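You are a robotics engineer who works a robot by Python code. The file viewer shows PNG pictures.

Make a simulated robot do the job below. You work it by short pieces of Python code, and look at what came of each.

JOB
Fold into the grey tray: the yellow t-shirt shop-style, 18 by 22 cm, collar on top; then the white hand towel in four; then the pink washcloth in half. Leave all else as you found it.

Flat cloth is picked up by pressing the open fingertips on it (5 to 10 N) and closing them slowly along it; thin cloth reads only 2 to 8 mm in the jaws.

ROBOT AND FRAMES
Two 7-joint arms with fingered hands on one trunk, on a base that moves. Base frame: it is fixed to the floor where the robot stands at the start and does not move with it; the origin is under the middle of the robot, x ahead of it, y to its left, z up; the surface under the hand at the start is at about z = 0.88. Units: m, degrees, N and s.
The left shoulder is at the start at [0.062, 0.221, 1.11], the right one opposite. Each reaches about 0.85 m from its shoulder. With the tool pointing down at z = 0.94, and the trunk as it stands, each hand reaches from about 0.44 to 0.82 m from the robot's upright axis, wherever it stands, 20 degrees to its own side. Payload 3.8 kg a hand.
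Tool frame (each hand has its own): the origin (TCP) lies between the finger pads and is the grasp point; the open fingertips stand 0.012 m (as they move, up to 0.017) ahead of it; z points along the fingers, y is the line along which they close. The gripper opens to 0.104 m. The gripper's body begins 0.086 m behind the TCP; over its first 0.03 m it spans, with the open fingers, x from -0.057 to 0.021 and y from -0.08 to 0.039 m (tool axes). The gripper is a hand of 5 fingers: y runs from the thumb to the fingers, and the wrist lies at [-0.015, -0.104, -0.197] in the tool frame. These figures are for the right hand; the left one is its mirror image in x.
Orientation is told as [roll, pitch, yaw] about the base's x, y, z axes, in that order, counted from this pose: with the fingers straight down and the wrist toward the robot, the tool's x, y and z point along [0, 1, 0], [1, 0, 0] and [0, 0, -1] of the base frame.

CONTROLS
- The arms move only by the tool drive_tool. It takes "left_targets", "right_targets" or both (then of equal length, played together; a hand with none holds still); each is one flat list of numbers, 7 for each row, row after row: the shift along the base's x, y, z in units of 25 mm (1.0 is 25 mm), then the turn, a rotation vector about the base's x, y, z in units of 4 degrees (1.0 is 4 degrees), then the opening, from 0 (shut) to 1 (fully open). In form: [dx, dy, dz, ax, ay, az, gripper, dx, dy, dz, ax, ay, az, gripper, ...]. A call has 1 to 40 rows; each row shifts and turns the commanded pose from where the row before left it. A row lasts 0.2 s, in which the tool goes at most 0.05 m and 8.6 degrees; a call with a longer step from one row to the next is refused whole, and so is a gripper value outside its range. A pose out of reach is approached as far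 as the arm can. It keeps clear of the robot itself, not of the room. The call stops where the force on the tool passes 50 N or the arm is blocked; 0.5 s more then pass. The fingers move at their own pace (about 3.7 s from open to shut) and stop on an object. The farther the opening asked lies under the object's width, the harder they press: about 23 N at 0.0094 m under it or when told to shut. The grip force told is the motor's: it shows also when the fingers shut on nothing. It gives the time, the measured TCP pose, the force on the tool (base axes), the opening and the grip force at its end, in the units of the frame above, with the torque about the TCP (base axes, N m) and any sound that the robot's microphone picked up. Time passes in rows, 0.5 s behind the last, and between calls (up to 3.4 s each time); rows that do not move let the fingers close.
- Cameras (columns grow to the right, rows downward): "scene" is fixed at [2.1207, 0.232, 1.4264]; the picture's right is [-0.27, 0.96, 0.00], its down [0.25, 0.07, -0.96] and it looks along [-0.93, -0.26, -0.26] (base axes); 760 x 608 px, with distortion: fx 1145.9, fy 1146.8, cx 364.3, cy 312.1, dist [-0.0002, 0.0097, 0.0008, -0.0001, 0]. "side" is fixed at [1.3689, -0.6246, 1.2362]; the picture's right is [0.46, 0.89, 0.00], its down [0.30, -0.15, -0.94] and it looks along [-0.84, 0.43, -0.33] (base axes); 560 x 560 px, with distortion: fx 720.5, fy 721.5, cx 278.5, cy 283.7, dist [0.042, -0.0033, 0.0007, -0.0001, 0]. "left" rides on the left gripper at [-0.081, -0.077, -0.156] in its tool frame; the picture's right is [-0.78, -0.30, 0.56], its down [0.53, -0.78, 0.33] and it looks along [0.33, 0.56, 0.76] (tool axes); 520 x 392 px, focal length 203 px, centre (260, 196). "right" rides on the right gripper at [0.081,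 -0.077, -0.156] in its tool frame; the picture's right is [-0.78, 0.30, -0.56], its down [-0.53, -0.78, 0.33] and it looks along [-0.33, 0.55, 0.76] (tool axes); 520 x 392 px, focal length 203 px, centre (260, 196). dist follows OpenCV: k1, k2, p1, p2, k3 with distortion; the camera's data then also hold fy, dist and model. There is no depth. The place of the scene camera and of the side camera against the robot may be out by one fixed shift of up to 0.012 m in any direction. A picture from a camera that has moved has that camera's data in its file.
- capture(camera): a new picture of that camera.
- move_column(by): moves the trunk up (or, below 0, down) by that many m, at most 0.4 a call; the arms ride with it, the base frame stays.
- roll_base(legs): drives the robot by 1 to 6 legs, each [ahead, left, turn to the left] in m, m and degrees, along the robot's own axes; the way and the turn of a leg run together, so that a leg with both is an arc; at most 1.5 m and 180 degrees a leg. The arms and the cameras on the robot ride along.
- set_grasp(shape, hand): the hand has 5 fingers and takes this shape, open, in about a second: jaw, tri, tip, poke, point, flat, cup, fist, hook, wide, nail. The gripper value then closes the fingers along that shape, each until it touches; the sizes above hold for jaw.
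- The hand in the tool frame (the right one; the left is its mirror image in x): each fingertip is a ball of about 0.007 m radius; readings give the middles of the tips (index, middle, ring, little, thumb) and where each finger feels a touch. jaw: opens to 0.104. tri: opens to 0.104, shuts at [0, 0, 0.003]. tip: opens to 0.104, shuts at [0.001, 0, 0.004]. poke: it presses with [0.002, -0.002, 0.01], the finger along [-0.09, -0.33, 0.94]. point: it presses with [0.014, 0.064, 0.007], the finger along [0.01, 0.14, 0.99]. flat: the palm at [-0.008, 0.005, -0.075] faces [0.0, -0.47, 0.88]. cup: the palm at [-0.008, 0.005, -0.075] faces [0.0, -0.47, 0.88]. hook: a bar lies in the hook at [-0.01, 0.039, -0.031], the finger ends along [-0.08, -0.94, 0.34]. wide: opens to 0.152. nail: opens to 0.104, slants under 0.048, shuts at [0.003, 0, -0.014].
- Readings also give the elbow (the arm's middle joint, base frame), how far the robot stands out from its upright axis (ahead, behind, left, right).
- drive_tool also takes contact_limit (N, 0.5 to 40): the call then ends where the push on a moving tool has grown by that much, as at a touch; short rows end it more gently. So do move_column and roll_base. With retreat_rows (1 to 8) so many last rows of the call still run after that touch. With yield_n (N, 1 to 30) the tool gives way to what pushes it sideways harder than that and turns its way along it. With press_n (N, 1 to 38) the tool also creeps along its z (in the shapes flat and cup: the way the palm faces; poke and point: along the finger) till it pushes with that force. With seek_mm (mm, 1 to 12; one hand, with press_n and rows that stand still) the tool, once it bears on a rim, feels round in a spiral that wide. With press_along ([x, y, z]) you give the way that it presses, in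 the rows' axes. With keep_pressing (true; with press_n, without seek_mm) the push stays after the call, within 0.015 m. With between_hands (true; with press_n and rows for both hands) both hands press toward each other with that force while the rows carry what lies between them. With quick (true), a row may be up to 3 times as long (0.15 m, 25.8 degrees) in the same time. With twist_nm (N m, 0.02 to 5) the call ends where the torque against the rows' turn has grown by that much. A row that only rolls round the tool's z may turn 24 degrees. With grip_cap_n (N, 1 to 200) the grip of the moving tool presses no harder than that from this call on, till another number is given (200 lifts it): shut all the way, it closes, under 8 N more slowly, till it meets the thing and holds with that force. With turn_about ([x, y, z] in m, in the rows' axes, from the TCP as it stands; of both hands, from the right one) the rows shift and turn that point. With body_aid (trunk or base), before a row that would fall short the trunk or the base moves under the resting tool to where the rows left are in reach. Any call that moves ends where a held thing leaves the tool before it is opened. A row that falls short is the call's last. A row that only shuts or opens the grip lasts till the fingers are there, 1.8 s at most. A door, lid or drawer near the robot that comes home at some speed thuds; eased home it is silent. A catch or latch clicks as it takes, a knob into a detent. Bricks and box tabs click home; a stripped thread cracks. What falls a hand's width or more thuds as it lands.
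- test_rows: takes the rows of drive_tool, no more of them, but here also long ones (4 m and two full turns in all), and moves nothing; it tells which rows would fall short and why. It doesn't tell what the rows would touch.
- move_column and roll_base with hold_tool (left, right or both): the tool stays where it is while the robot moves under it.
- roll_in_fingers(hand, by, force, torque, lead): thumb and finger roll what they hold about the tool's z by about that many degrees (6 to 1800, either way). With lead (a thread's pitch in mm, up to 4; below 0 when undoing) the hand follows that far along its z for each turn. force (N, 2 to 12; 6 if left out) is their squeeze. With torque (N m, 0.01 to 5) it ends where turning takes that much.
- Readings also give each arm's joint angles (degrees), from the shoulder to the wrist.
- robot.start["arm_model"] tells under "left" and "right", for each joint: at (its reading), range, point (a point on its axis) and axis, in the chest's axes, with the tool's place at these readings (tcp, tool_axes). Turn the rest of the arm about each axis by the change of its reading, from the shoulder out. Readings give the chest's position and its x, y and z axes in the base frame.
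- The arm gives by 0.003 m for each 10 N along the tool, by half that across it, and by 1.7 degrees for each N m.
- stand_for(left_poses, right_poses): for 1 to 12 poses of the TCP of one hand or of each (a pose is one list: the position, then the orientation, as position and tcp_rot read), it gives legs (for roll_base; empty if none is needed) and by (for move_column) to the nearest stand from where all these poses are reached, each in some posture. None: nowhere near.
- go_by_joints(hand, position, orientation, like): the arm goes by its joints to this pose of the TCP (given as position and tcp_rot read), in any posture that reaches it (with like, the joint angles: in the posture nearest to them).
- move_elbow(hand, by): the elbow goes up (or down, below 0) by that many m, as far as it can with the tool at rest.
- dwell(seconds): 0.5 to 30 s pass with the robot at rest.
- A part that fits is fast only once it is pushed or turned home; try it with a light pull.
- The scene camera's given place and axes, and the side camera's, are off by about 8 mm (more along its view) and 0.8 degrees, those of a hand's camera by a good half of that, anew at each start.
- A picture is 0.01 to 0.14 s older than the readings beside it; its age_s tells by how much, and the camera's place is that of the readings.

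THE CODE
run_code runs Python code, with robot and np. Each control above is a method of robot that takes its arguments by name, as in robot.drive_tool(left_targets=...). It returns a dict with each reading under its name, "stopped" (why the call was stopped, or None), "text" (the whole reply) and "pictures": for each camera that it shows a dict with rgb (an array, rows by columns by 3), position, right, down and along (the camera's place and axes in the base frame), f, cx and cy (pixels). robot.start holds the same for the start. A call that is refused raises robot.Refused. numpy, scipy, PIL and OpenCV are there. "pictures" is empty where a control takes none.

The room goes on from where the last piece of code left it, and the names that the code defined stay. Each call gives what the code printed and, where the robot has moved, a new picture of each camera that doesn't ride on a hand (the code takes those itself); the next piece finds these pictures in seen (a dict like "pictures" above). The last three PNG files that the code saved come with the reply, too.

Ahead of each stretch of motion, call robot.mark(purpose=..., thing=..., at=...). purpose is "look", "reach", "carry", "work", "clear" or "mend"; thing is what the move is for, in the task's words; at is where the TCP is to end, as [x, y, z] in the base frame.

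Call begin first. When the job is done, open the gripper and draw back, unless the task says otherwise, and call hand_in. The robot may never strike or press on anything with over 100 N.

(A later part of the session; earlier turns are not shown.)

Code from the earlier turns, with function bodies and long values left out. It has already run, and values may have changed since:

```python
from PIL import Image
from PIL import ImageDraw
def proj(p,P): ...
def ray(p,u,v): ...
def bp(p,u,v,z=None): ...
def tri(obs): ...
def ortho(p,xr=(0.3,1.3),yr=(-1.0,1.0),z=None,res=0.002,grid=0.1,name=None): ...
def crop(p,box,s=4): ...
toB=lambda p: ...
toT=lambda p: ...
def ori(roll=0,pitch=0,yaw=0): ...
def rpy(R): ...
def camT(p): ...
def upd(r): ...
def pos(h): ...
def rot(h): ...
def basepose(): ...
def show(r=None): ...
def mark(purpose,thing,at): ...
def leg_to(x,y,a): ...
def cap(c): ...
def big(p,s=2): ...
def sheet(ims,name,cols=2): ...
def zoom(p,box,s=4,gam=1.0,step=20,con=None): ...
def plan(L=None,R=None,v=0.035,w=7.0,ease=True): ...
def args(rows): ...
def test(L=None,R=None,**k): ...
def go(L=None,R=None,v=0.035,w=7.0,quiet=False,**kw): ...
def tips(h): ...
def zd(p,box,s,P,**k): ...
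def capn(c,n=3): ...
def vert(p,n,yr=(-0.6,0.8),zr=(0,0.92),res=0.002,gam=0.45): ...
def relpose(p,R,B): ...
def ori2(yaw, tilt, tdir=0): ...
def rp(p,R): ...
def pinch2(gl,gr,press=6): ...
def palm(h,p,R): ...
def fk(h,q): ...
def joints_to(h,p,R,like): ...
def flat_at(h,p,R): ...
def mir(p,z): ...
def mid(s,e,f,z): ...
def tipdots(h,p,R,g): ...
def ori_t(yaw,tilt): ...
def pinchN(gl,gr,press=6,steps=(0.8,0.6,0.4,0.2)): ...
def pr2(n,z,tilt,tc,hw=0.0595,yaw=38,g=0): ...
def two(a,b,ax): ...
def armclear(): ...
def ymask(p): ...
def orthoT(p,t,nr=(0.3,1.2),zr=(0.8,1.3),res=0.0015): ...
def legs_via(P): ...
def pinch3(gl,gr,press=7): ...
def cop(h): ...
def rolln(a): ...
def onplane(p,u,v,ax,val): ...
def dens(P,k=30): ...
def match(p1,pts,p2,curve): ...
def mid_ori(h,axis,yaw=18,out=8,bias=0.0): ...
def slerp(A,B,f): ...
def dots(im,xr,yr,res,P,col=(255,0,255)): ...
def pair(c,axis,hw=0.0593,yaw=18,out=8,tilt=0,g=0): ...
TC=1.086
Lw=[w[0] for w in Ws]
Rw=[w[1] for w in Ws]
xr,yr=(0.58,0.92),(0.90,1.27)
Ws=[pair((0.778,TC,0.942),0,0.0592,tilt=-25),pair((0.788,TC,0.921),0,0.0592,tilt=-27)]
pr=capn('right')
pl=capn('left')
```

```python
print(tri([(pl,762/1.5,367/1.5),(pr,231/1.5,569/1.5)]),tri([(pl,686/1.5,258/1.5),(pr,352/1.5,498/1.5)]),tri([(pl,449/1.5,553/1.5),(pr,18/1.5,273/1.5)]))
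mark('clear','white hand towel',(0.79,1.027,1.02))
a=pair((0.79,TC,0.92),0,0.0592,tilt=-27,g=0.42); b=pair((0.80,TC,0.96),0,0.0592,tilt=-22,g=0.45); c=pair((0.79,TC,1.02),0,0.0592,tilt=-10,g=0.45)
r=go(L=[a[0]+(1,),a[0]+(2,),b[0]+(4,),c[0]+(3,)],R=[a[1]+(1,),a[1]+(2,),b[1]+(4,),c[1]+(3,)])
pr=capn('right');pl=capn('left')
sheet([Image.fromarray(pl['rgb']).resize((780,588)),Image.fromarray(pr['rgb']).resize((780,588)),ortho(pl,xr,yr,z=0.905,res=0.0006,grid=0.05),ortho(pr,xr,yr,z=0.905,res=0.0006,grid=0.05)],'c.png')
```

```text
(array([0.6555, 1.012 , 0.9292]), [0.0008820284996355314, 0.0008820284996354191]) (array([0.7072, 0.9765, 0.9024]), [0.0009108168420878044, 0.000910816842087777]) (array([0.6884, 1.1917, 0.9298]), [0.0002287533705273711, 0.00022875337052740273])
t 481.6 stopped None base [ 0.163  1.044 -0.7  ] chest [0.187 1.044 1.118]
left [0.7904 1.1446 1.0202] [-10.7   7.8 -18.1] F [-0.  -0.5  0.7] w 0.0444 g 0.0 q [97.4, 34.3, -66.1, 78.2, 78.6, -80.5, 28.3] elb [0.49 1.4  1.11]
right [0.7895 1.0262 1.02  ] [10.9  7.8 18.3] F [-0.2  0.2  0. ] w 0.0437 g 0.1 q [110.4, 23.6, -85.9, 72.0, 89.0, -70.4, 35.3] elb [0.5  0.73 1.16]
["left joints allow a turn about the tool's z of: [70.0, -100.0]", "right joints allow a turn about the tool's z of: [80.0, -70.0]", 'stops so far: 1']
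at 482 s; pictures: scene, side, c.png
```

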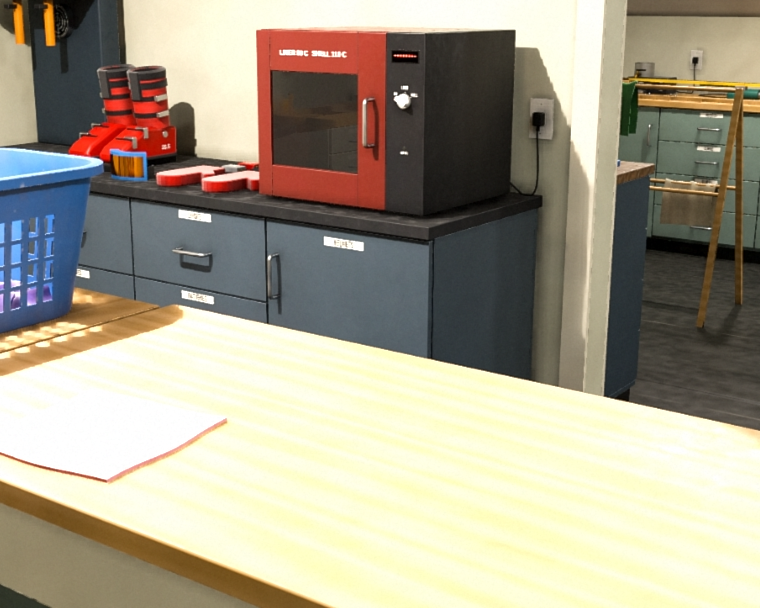

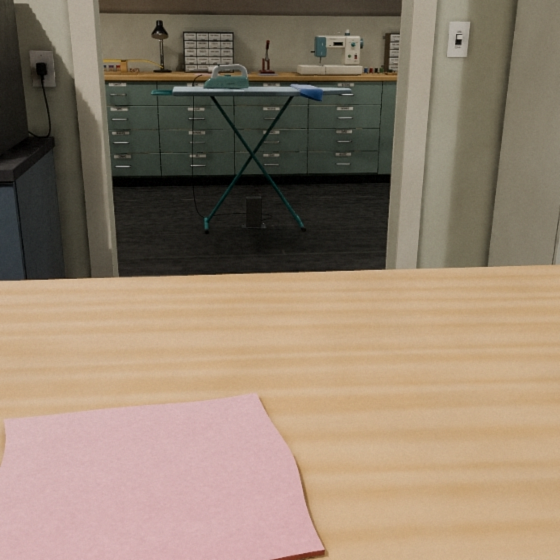

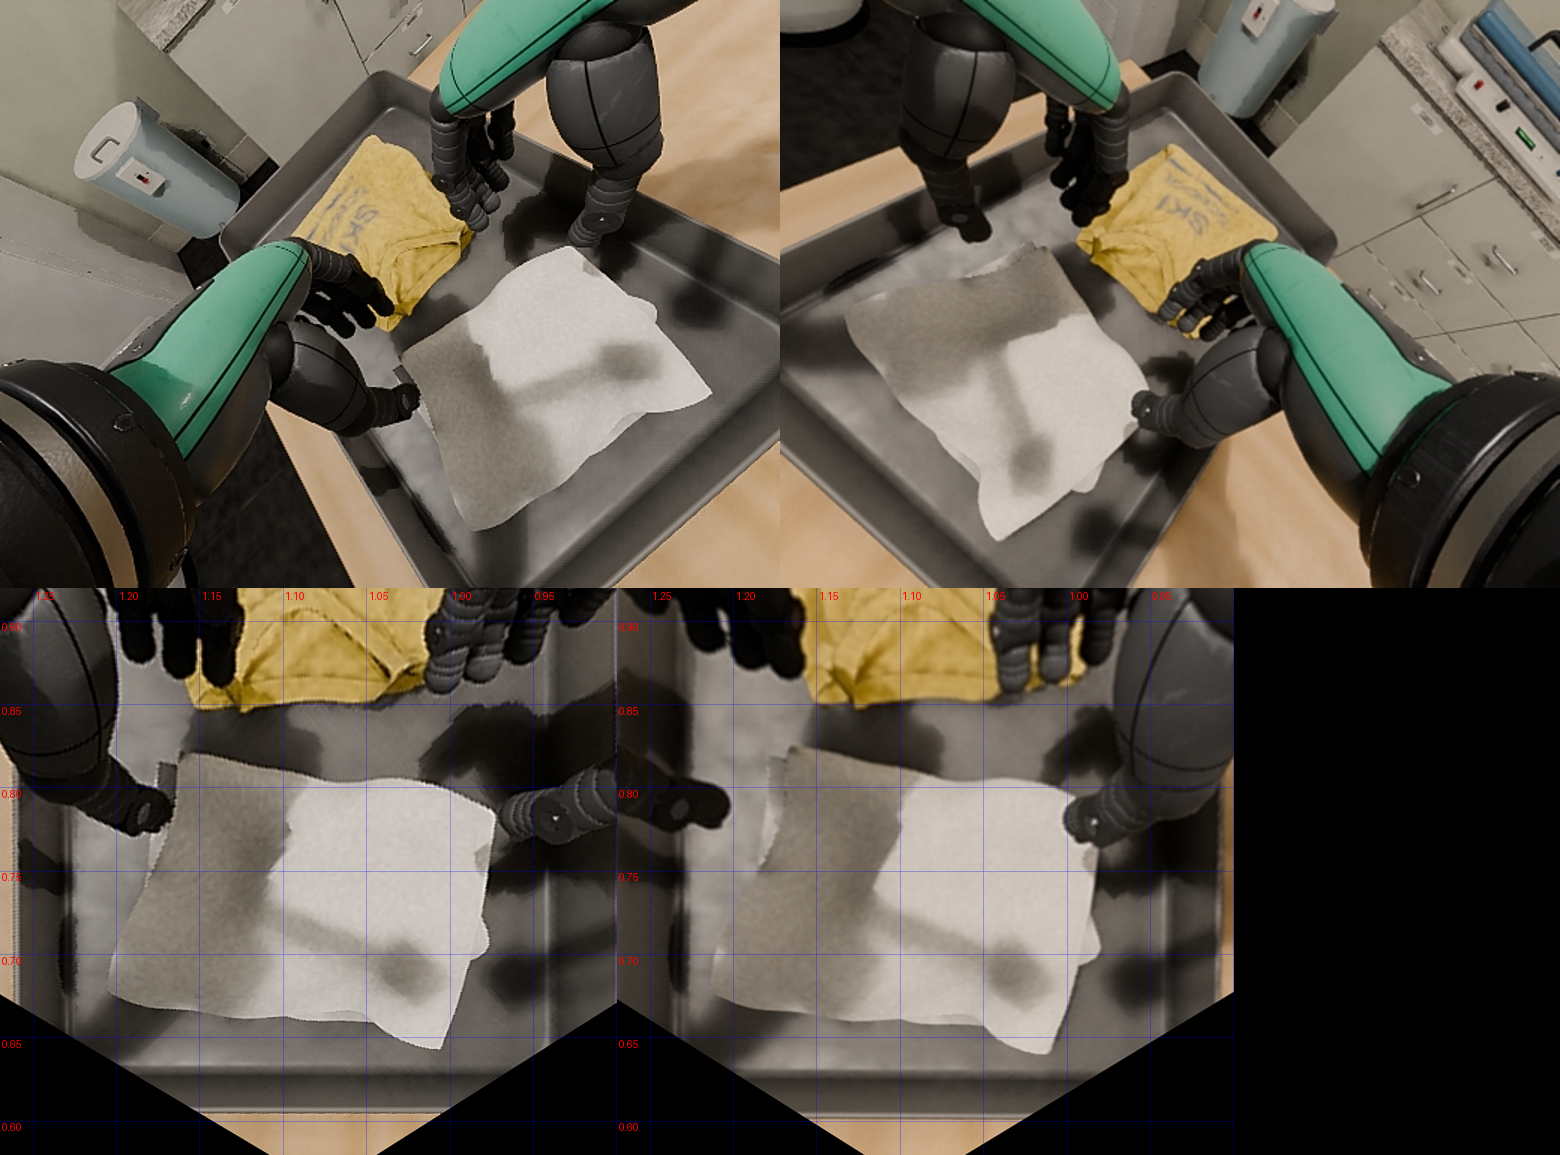

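```python
pr=capn('right',6);pl=capn('left',6)
for nm,(a,b) in dict(nr=((712,394),(219,541)),nl=((478,530),(68,322)),fl=((402,353),(253,245)),low=((657,315),(310,490))).items():
    print(nm,tri([(pl,a[0]/1.5,a[1]/1.5),(pr,b[0]/1.5,b[1]/1.5)]))
sheet([zoom(pl,(250,150,490,370),s=4,gam=1.2,con=(0.1,0.95)),zoom(pr,(30,150,270,370),s=4,gam=1.2,con=(0.1,0.95))],'c.png')
```

```text
nr (array([0.6471, 1.0136, 0.9232]), [0.000661024704504158, 0.0006610247045041674])
nl (array([0.6782, 1.1943, 0.9248]), [0.0001858849973508598, 0.00018588499735080143])
fl (array([0.7967, 1.146 , 0.9732]), [0.001465131798672431, 0.0014651317986720544])
low (array([0.6999, 0.9784, 0.8968]), [0.0015481150239259778, 0.001548115023925931])
at 482 s; pictures: c.png
```

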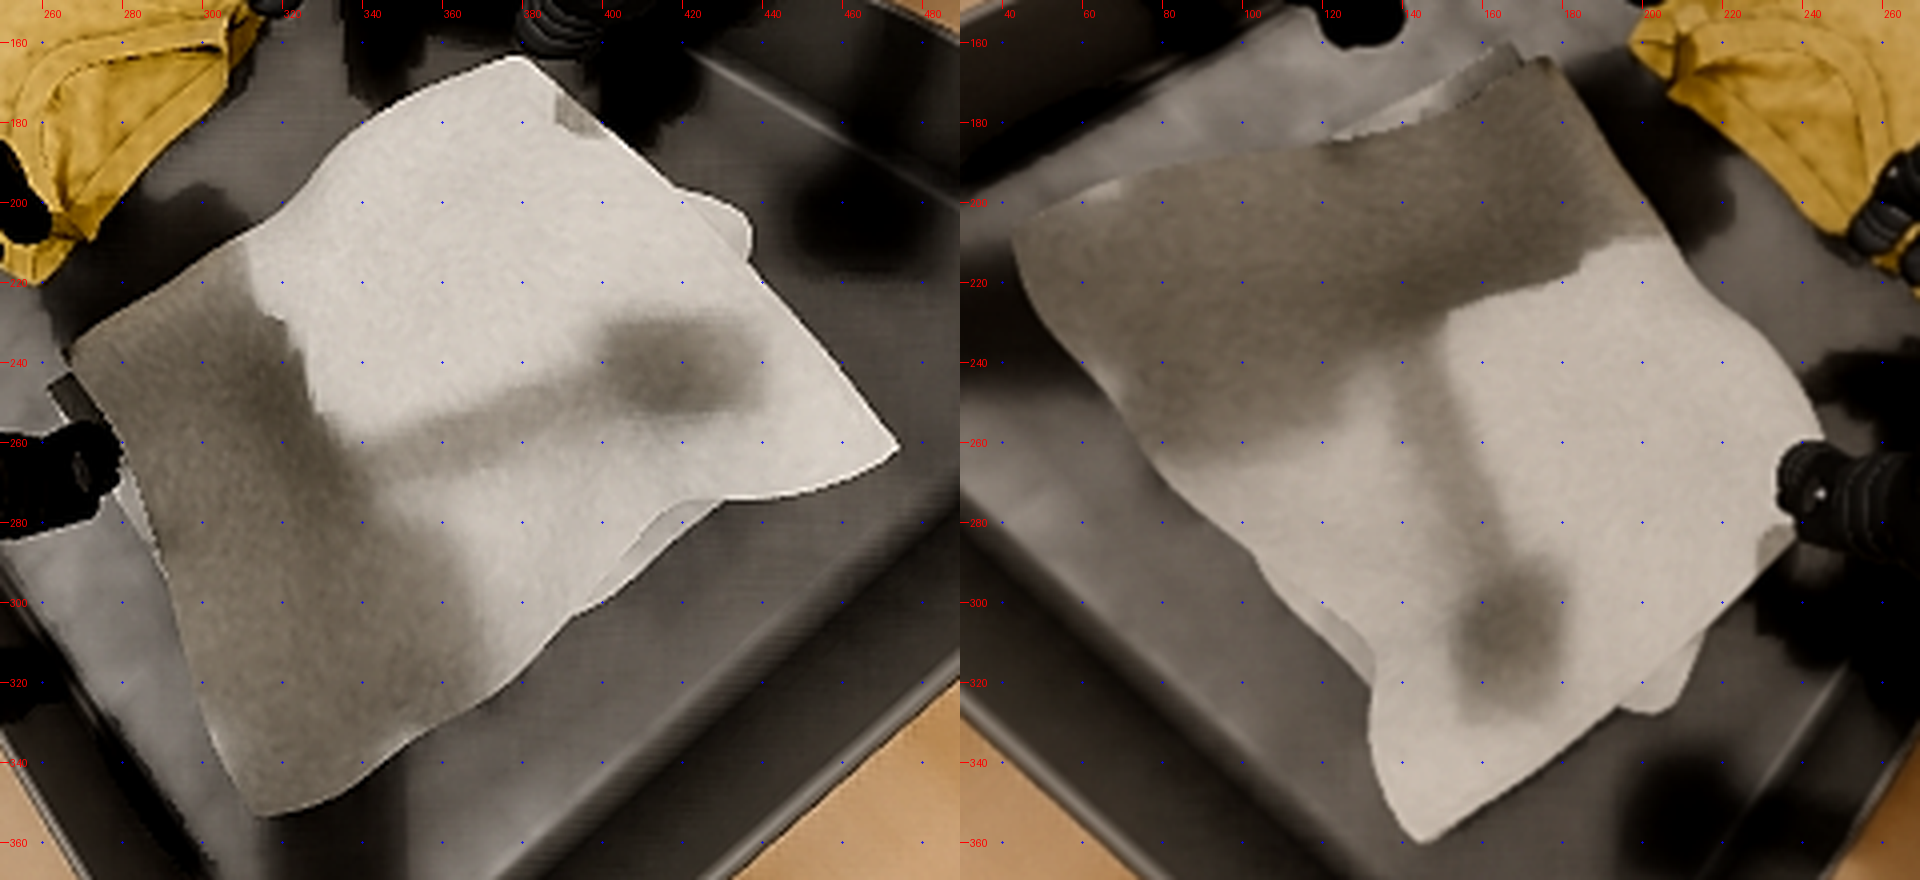

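```python
for nm,(a,b) in dict(fl=((267,237),(177,164)),fl2=((261.5,246),(167,160.5)),sh=((334,257),(151.5,228)),sh2=((311,209),(205,209)),blob=((418,241),(166,308)),notch=((430,274),(132,322)),n2=((393,303),(103,289)),nl=((314,353),(43,209)),fr=((380,164),(247,272))).items():
    X,e=tri([(pl,*a),(pr,*b)]); print(nm,X.round(3),np.round(e[0],4))
xr2,yr2=(0.62,0.86),(0.94,1.23)
ims=[]
for z in(0.90,0.915,0.93,0.945):
    a=np.array(ortho(pl,xr2,yr2,z=z,res=0.0006,grid=0)).mean(2);b=np.array(ortho(pr,xr2,yr2,z=z,res=0.0006,grid=0)).mean(2)
    b=b*a.mean()/b.mean()
    im=Image.fromarray(np.clip(np.stack([a,b,b],-1),0,255).astype(np.uint8)); ImageDraw.Draw(im).text((4,4),str(z),fill=(255,255,0)); ims.append(im)
sheet(ims,'c.png')
```

```text
fl [0.813 1.154 0.933] 0.0023
fl2 [0.812 1.171 0.922] 0.0012
sh [0.737 1.109 0.942] 0.0004
sh2 [0.799 1.086 0.926] 0.0006
blob [0.693 1.036 0.94 ] 0.0011
notch [0.664 1.051 0.927] 0.0015
n2 [0.664 1.098 0.913] 0.0011
nl [0.682 1.195 0.936] 0.0006
fr [0.775 0.992 0.944] 0.0004
at 482 s; pictures: c.png
```

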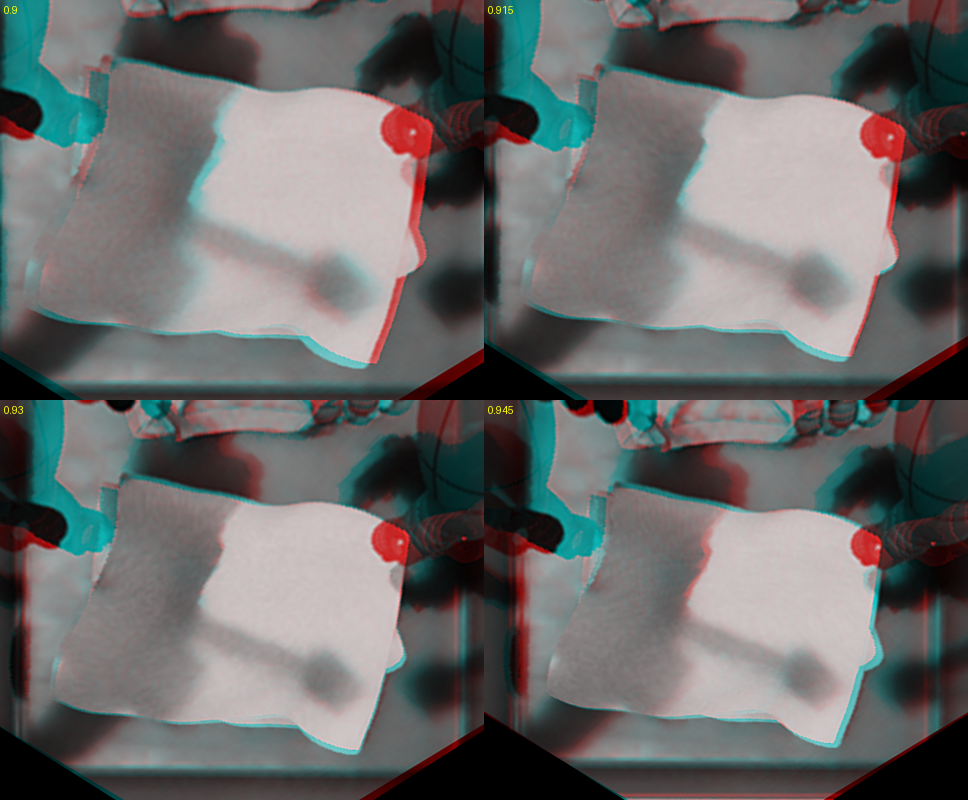

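```python
a=pair((0.585,TC,1.0),0,0.11,tilt=0,g=0.55)
mark('clear','white hand towel',a[1][0])
r=go(L=[a[0]],R=[a[1]],v=0.035)
pr=capn('right',6);pl=capn('left',6)
print(pl['position'],pr['position'])
def around(p,X,half=95,s=4.5,**k):
    u,v=proj(p,np.array(X)); return zoom(p,(u-half,v-half,u+half,v+half),s=s,**k)
sheet([around(pl,(0.72,1.09,0.91)),around(pr,(0.72,1.09,0.91))],'c.png')
```

```text
t 484.3 stopped None base [ 0.163  1.044 -0.7  ] chest [0.187 1.044 1.119]
left [0.5838 1.1968 0.9999] [ -7.5  -1.2 -17.9] F [-0.1 -0.7  0.3] w 0.0556 g 0.2 q [87.7, 75.8, -59.5, 138.5, 78.8, -72.7, 49.1] elb [0.33 1.54 1.1 ]
right [0.5844 0.9767 1.0003] [ 7.2 -1.4 17.9] F [-0.4  0.2 -0.1] w 0.057 g 0.1 q [114.8, 57.1, -87.8, 135.2, 74.3, -70.5, 67.0] elb [0.4  0.59 1.16]
["left joints allow a turn about the tool's z of: [210.0, -150.0]", "right joints allow a turn about the tool's z of: [150.0, -220.0]", 'stops so far: 1']
[0.4884 1.164  1.164 ] [0.4873 1.0098 1.1621]
at 484 s; pictures: scene, side, c.png
```

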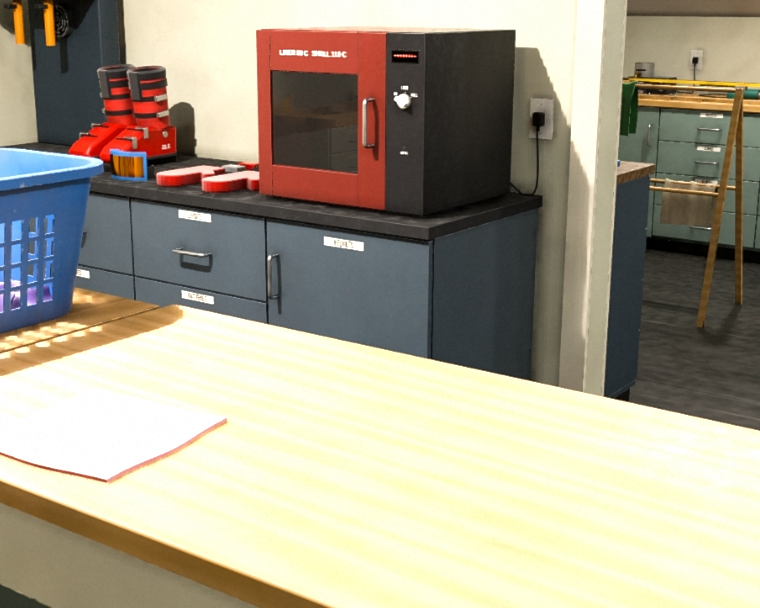

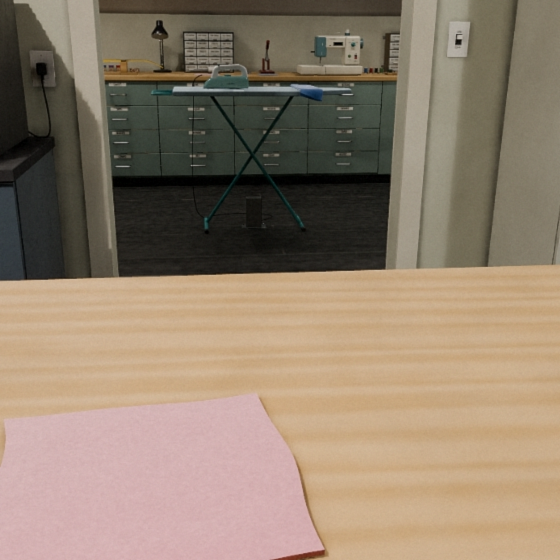

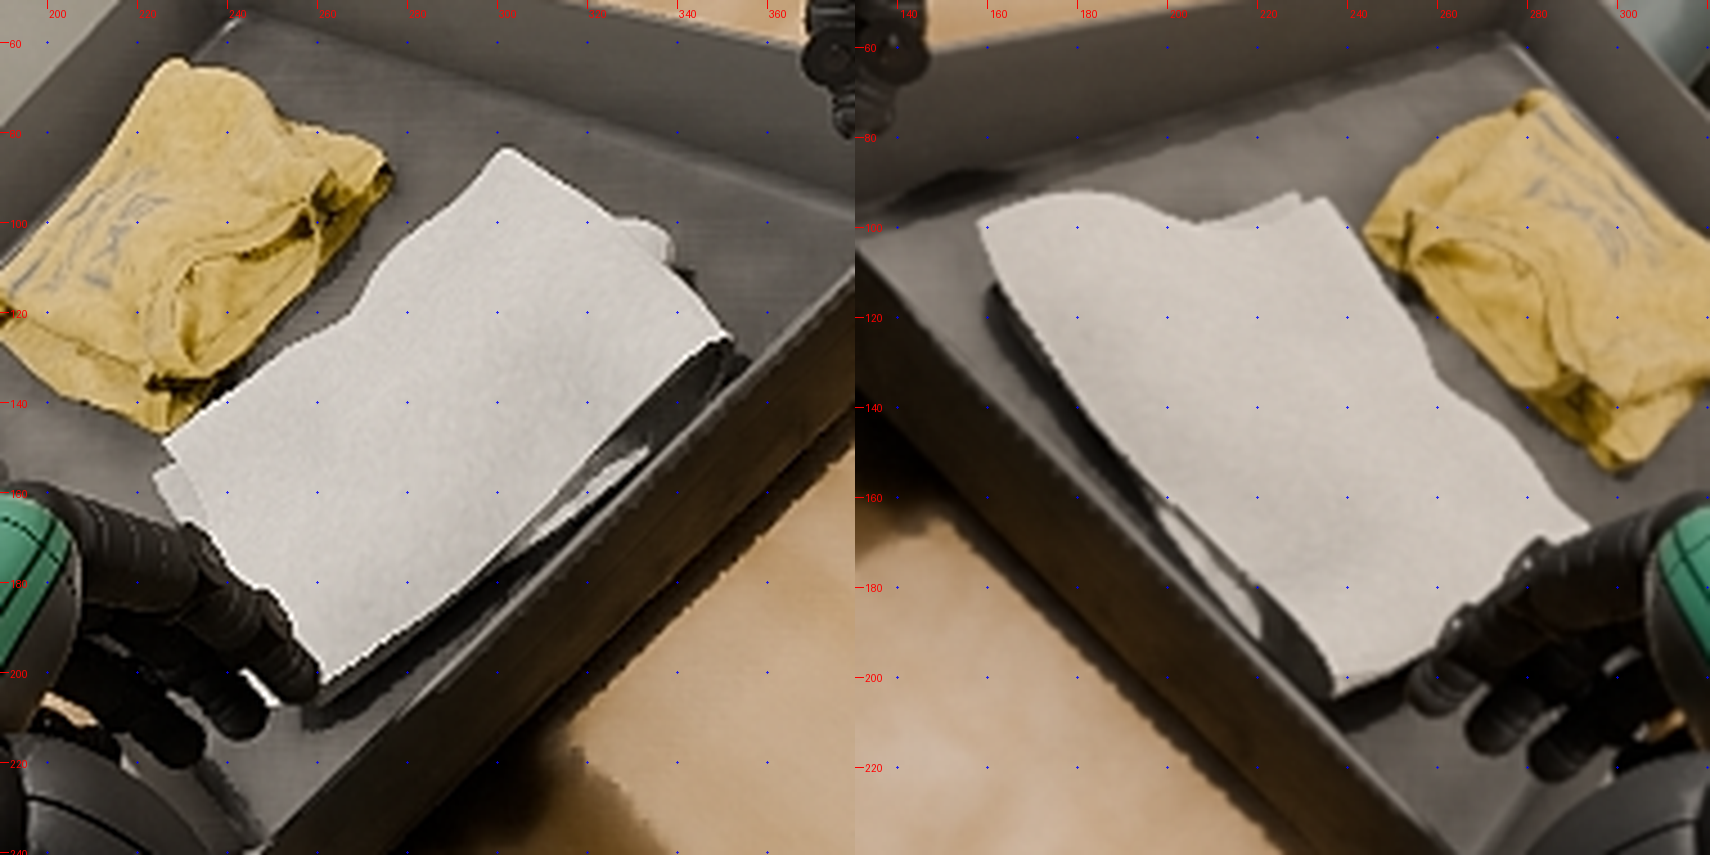

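```python
for nm,(a,b) in dict(nl=((261.5,202),(158,99)),nr=((351,125.5),(237,204)),fl=((226,148.5),(235,94)),fl2=((224,156),(229,92.5)),notch=((267,121),(259.5,134)),fr=((302,84),(295,167))).items():
    X,e=tri([(pl,*a),(pr,*b)]); print(nm,X.round(3),np.round(e[0],4))
sheet([zoom(pl,(245,90,370,225),s=7,gam=0.45,step=10),zoom(pr,(145,85,270,220),s=7,gam=0.45,step=10)],'c.png')
```

```text
nl [0.654 1.179 0.945] 0.0051
nr [0.656 1.009 0.909] 0.003
fl [0.829 1.163 0.913] 0.0014
fl2 [0.83  1.177 0.903] 0.0022
notch [0.798 1.072 0.913] 0.0003
fr [0.796 0.98  0.918] 0.0007
at 484 s; pictures: c.png
```

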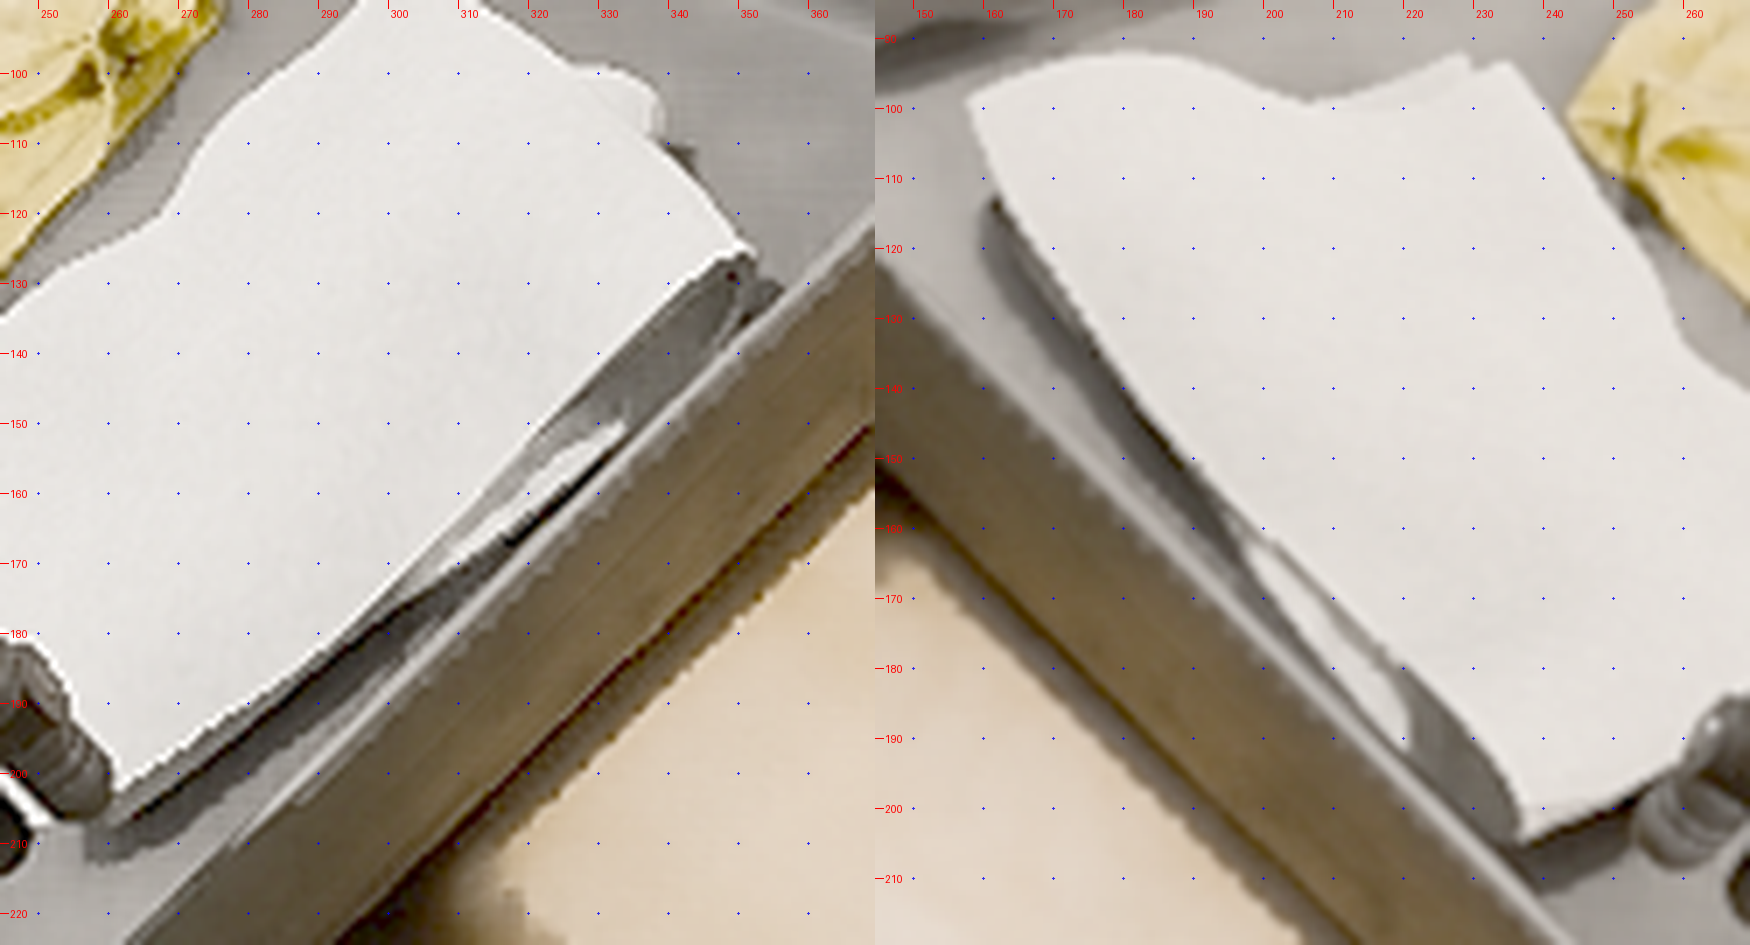

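```python
RLm=mid_ori('left',-6,18,8);RRm=mid_ori('right',-6,18,8)
A_L=np.array([0.786,1.142,0.919]);A_R=np.array([0.768,1.022,0.919])
Lw=[((0.76,1.148,0.985),RLm,0.15),((A_L[0],A_L[1],0.945),RLm,0.15),(A_L,RLm,0.15,3)]
Rw=[((0.745,1.018,0.985),RRm,0.15),((A_R[0],A_R[1],0.945),RRm,0.15),(A_R,RRm,0.15,3)]
RL2=mid_ori('left',1,18,8);RR2=mid_ori('right',1,18,8)
test(L=Lw+[(A_L+[0.028,0.002,-0.005],RL2,0.15)],R=Rw+[(A_R+[0.047,0.002,-0.005],RR2,0.15)])
mark('mend','white hand towel',A_R+[0.047,0,-0.005])
r=go(L=Lw,R=Rw,quiet=True)
r=go(L=[(None,None,0.15,5)],R=[(None,None,0.15,5)],press_n=4)
pr=capn('right');pl=capn('left')
sheet([Image.fromarray(pl['rgb']).resize((780,588)),Image.fromarray(pr['rgb']).resize((780,588))],'c.png')
```

```text
13 rows: every row is in reach
left fingertips at the last pose, as now bent (base frame): [[1.189, 0.757, 0.912], [1.2, 0.77, 0.909], [1.21, 0.783, 0.911], [1.222, 0.795, 0.921], [1.136, 0.806, 0.909]]
right fingertips at the last pose, as now bent (base frame): [[1.16, 0.677, 0.911], [1.159, 0.66, 0.909], [1.159, 0.642, 0.911], [1.16, 0.626, 0.921], [1.088, 0.673, 0.91]]
["left joints allow a turn about the tool's z of: [90.0, -130.0]", "right joints allow a turn about the tool's z of: [110.0, -110.0]", 'stops so far: 1']
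t 489.2 stopped None base [ 0.163  1.044 -0.7  ] chest [0.187 1.044 1.117]
left [0.7855 1.1412 0.9194] [ -7.9  -2.  -24.1] F [-0.1 -1.4  3.1] w 0.0136 g 0.0 q [84.8, 42.7, -69.2, 91.8, 69.6, -61.5, 26.4] elb [0.46 1.44 1.06]
right [0.7682 1.0219 0.9166] [ 7.6 -1.9 11.9] F [-0.7  1.   2.3] w 0.0143 g 0.2 q [104.0, 32.6, -94.8, 94.4, 64.2, -57.8, 60.6] elb [0.48 0.69 1.12]
['left_mean force: [-0.71, -0.89, 3.06]', 'right_mean force: [-0.22, 0.91, 1.93]', "left joints allow a turn about the tool's z of: [90.0, -130.0]", "right joints allow a turn about the tool's z of: [110.0, -110.0]", 'stops so far: 1']
at 489 s; pictures: scene, side, c.png
```

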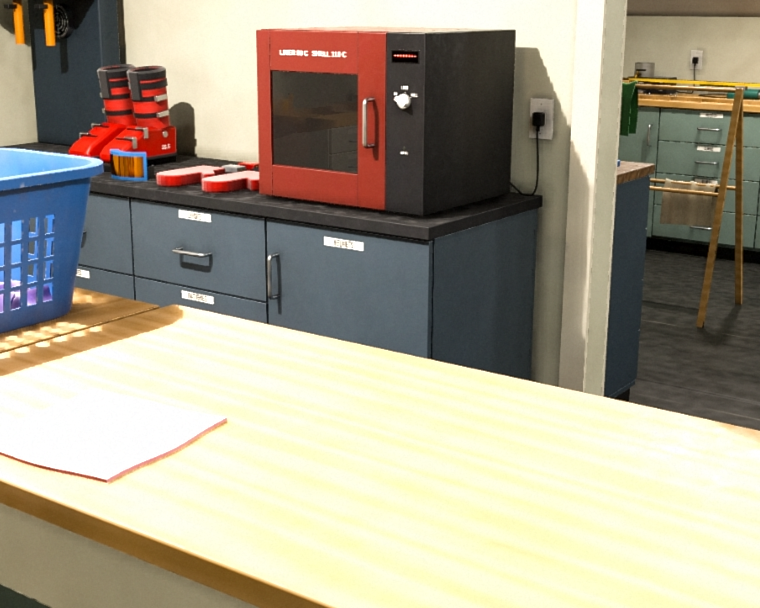

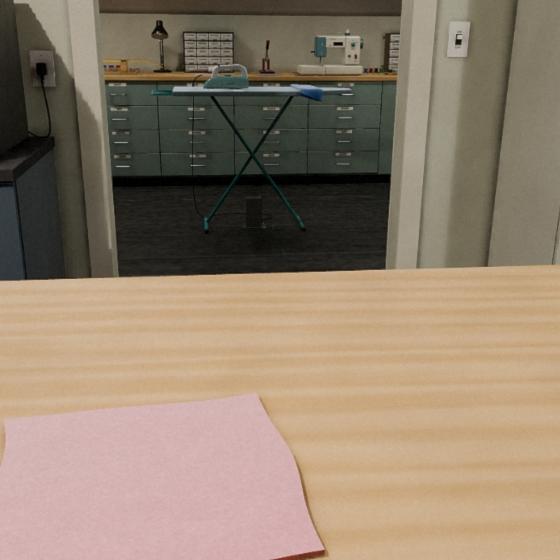

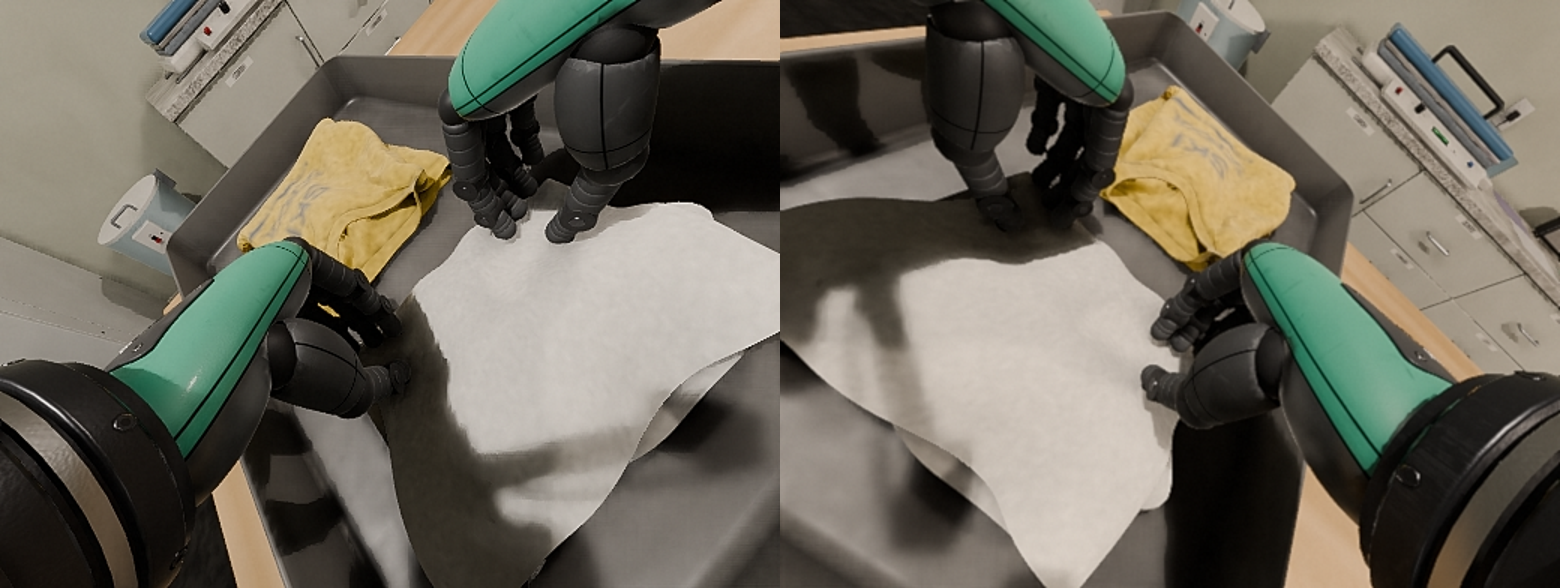

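```python
pL,pR=pos('left'),pos('right')
r=go(L=[(pL+[0.028,0.001,0],RL2,0.15,8)],R=[(pR+[0.047,0.002,0],RR2,0.15,8)],press_n=3.5)
pr=capn('right');pl=capn('left')
sheet([Image.fromarray(pl['rgb']).resize((780,588)),Image.fromarray(pr['rgb']).resize((780,588)),ortho(pl,xr,yr,z=0.905,res=0.0006,grid=0.05),ortho(pr,xr,yr,z=0.905,res=0.0006,grid=0.05)],'c.png')
```

```text
t 491.3 stopped None base [ 0.163  1.044 -0.7  ] chest [0.186 1.044 1.117]
left [0.8133 1.1417 0.9177] [ -7.6  -1.8 -16.7] F [-1.1 -0.4  3.1] w 0.0161 g 0.1 q [85.9, 38.4, -69.8, 86.0, 64.4, -62.7, 32.9] elb [0.47 1.42 1.06]
right [0.8153 1.0251 0.9142] [ 7.8 -1.6 18.9] F [-0.9 -0.1  2.5] w 0.0133 g 0.1 q [101.4, 27.0, -92.1, 78.7, 73.5, -52.8, 40.9] elb [0.5  0.71 1.11]
["left joints allow a turn about the tool's z of: [80.0, -110.0]", "right joints allow a turn about the tool's z of: [90.0, -70.0]", 'stops so far: 1']
at 492 s; pictures: scene, side, c.png
```

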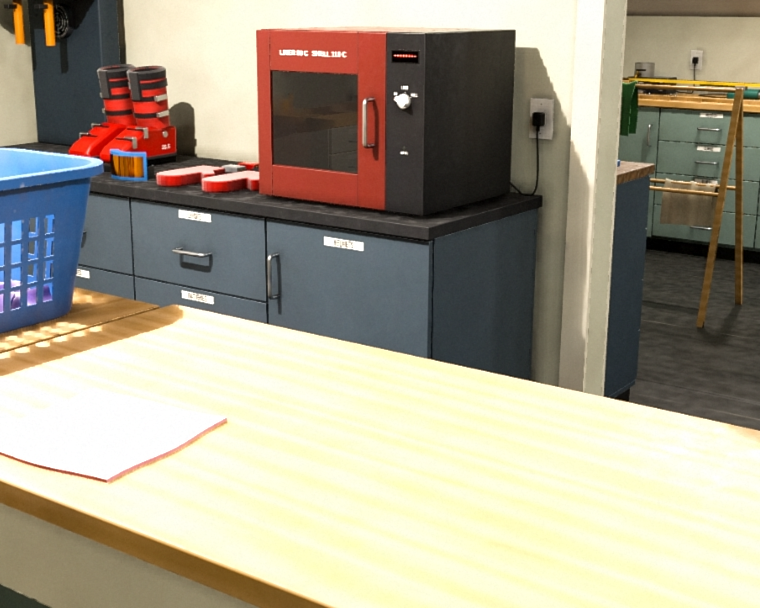

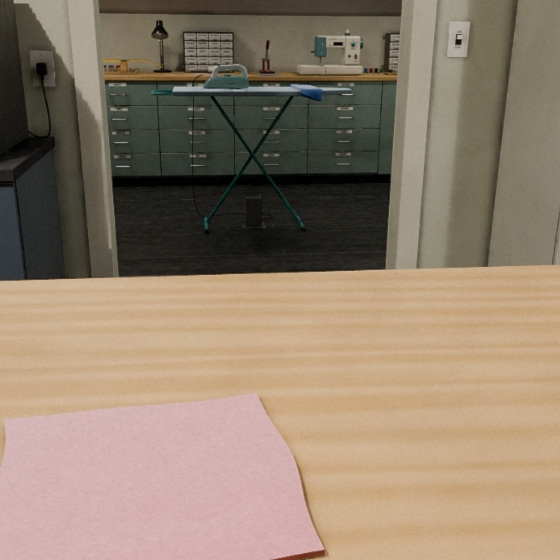

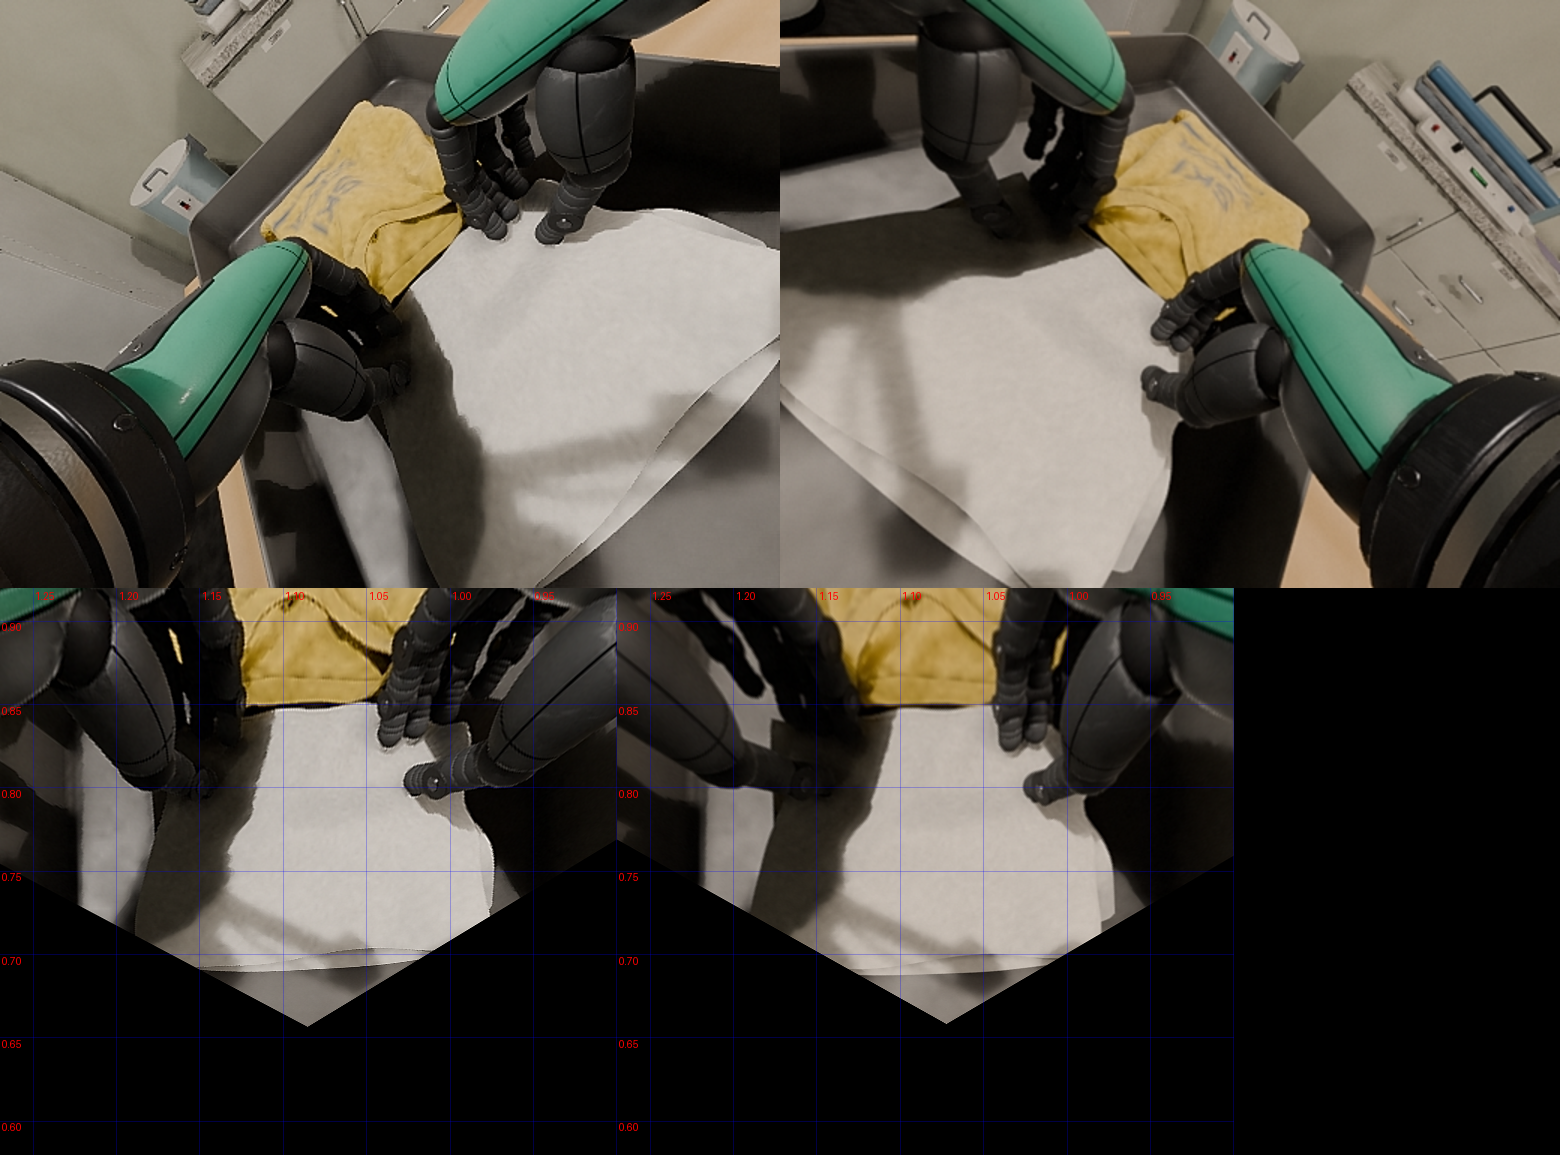

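```python
pL,pR=pos('left'),pos('right')
a=pair((0.60,TC,1.0),0,0.10,tilt=0,g=0.55)
mark('clear','white hand towel',a[1][0])
r=go(L=[(pL+[-0.003,0,0.035],None,0.15,3),((0.74,1.16,0.995),None,0.35),a[0]],R=[(pR+[-0.003,0,0.038],None,0.15,3),((0.74,1.01,0.995),None,0.35),a[1]],v=0.035)
pr=capn('right',6);pl=capn('left',6)
sheet([around(pl,(0.75,1.09,0.91),gam=0.7),around(pr,(0.75,1.09,0.91),gam=0.7),ortho(pl,xr,yr,z=0.905,res=0.0006,grid=0.05),ortho(pr,xr,yr,z=0.905,res=0.0006,grid=0.05)],'c.png')
```

```text
t 494.5 stopped None base [ 0.163  1.044 -0.7  ] chest [0.188 1.044 1.118]
left [0.6011 1.1862 0.9982] [ -7.5  -1.7 -18.3] F [ 0.2 -0.6  0.5] w 0.0556 g 0.0 q [87.0, 71.6, -59.7, 135.7, 76.2, -73.4, 49.3] elb [0.35 1.53 1.1 ]
right [0.6019 0.9863 0.998 ] [ 7.4 -1.5 18.3] F [-0.2  0.2 -0.2] w 0.0574 g 0.1 q [113.2, 54.2, -87.3, 131.6, 73.3, -70.0, 66.0] elb [0.41 0.6  1.16]
["left joints allow a turn about the tool's z of: [210.0, -150.0]", "right joints allow a turn about the tool's z of: [150.0, -220.0]", 'stops so far: 1']
at 494 s; pictures: scene, side, c.png
```

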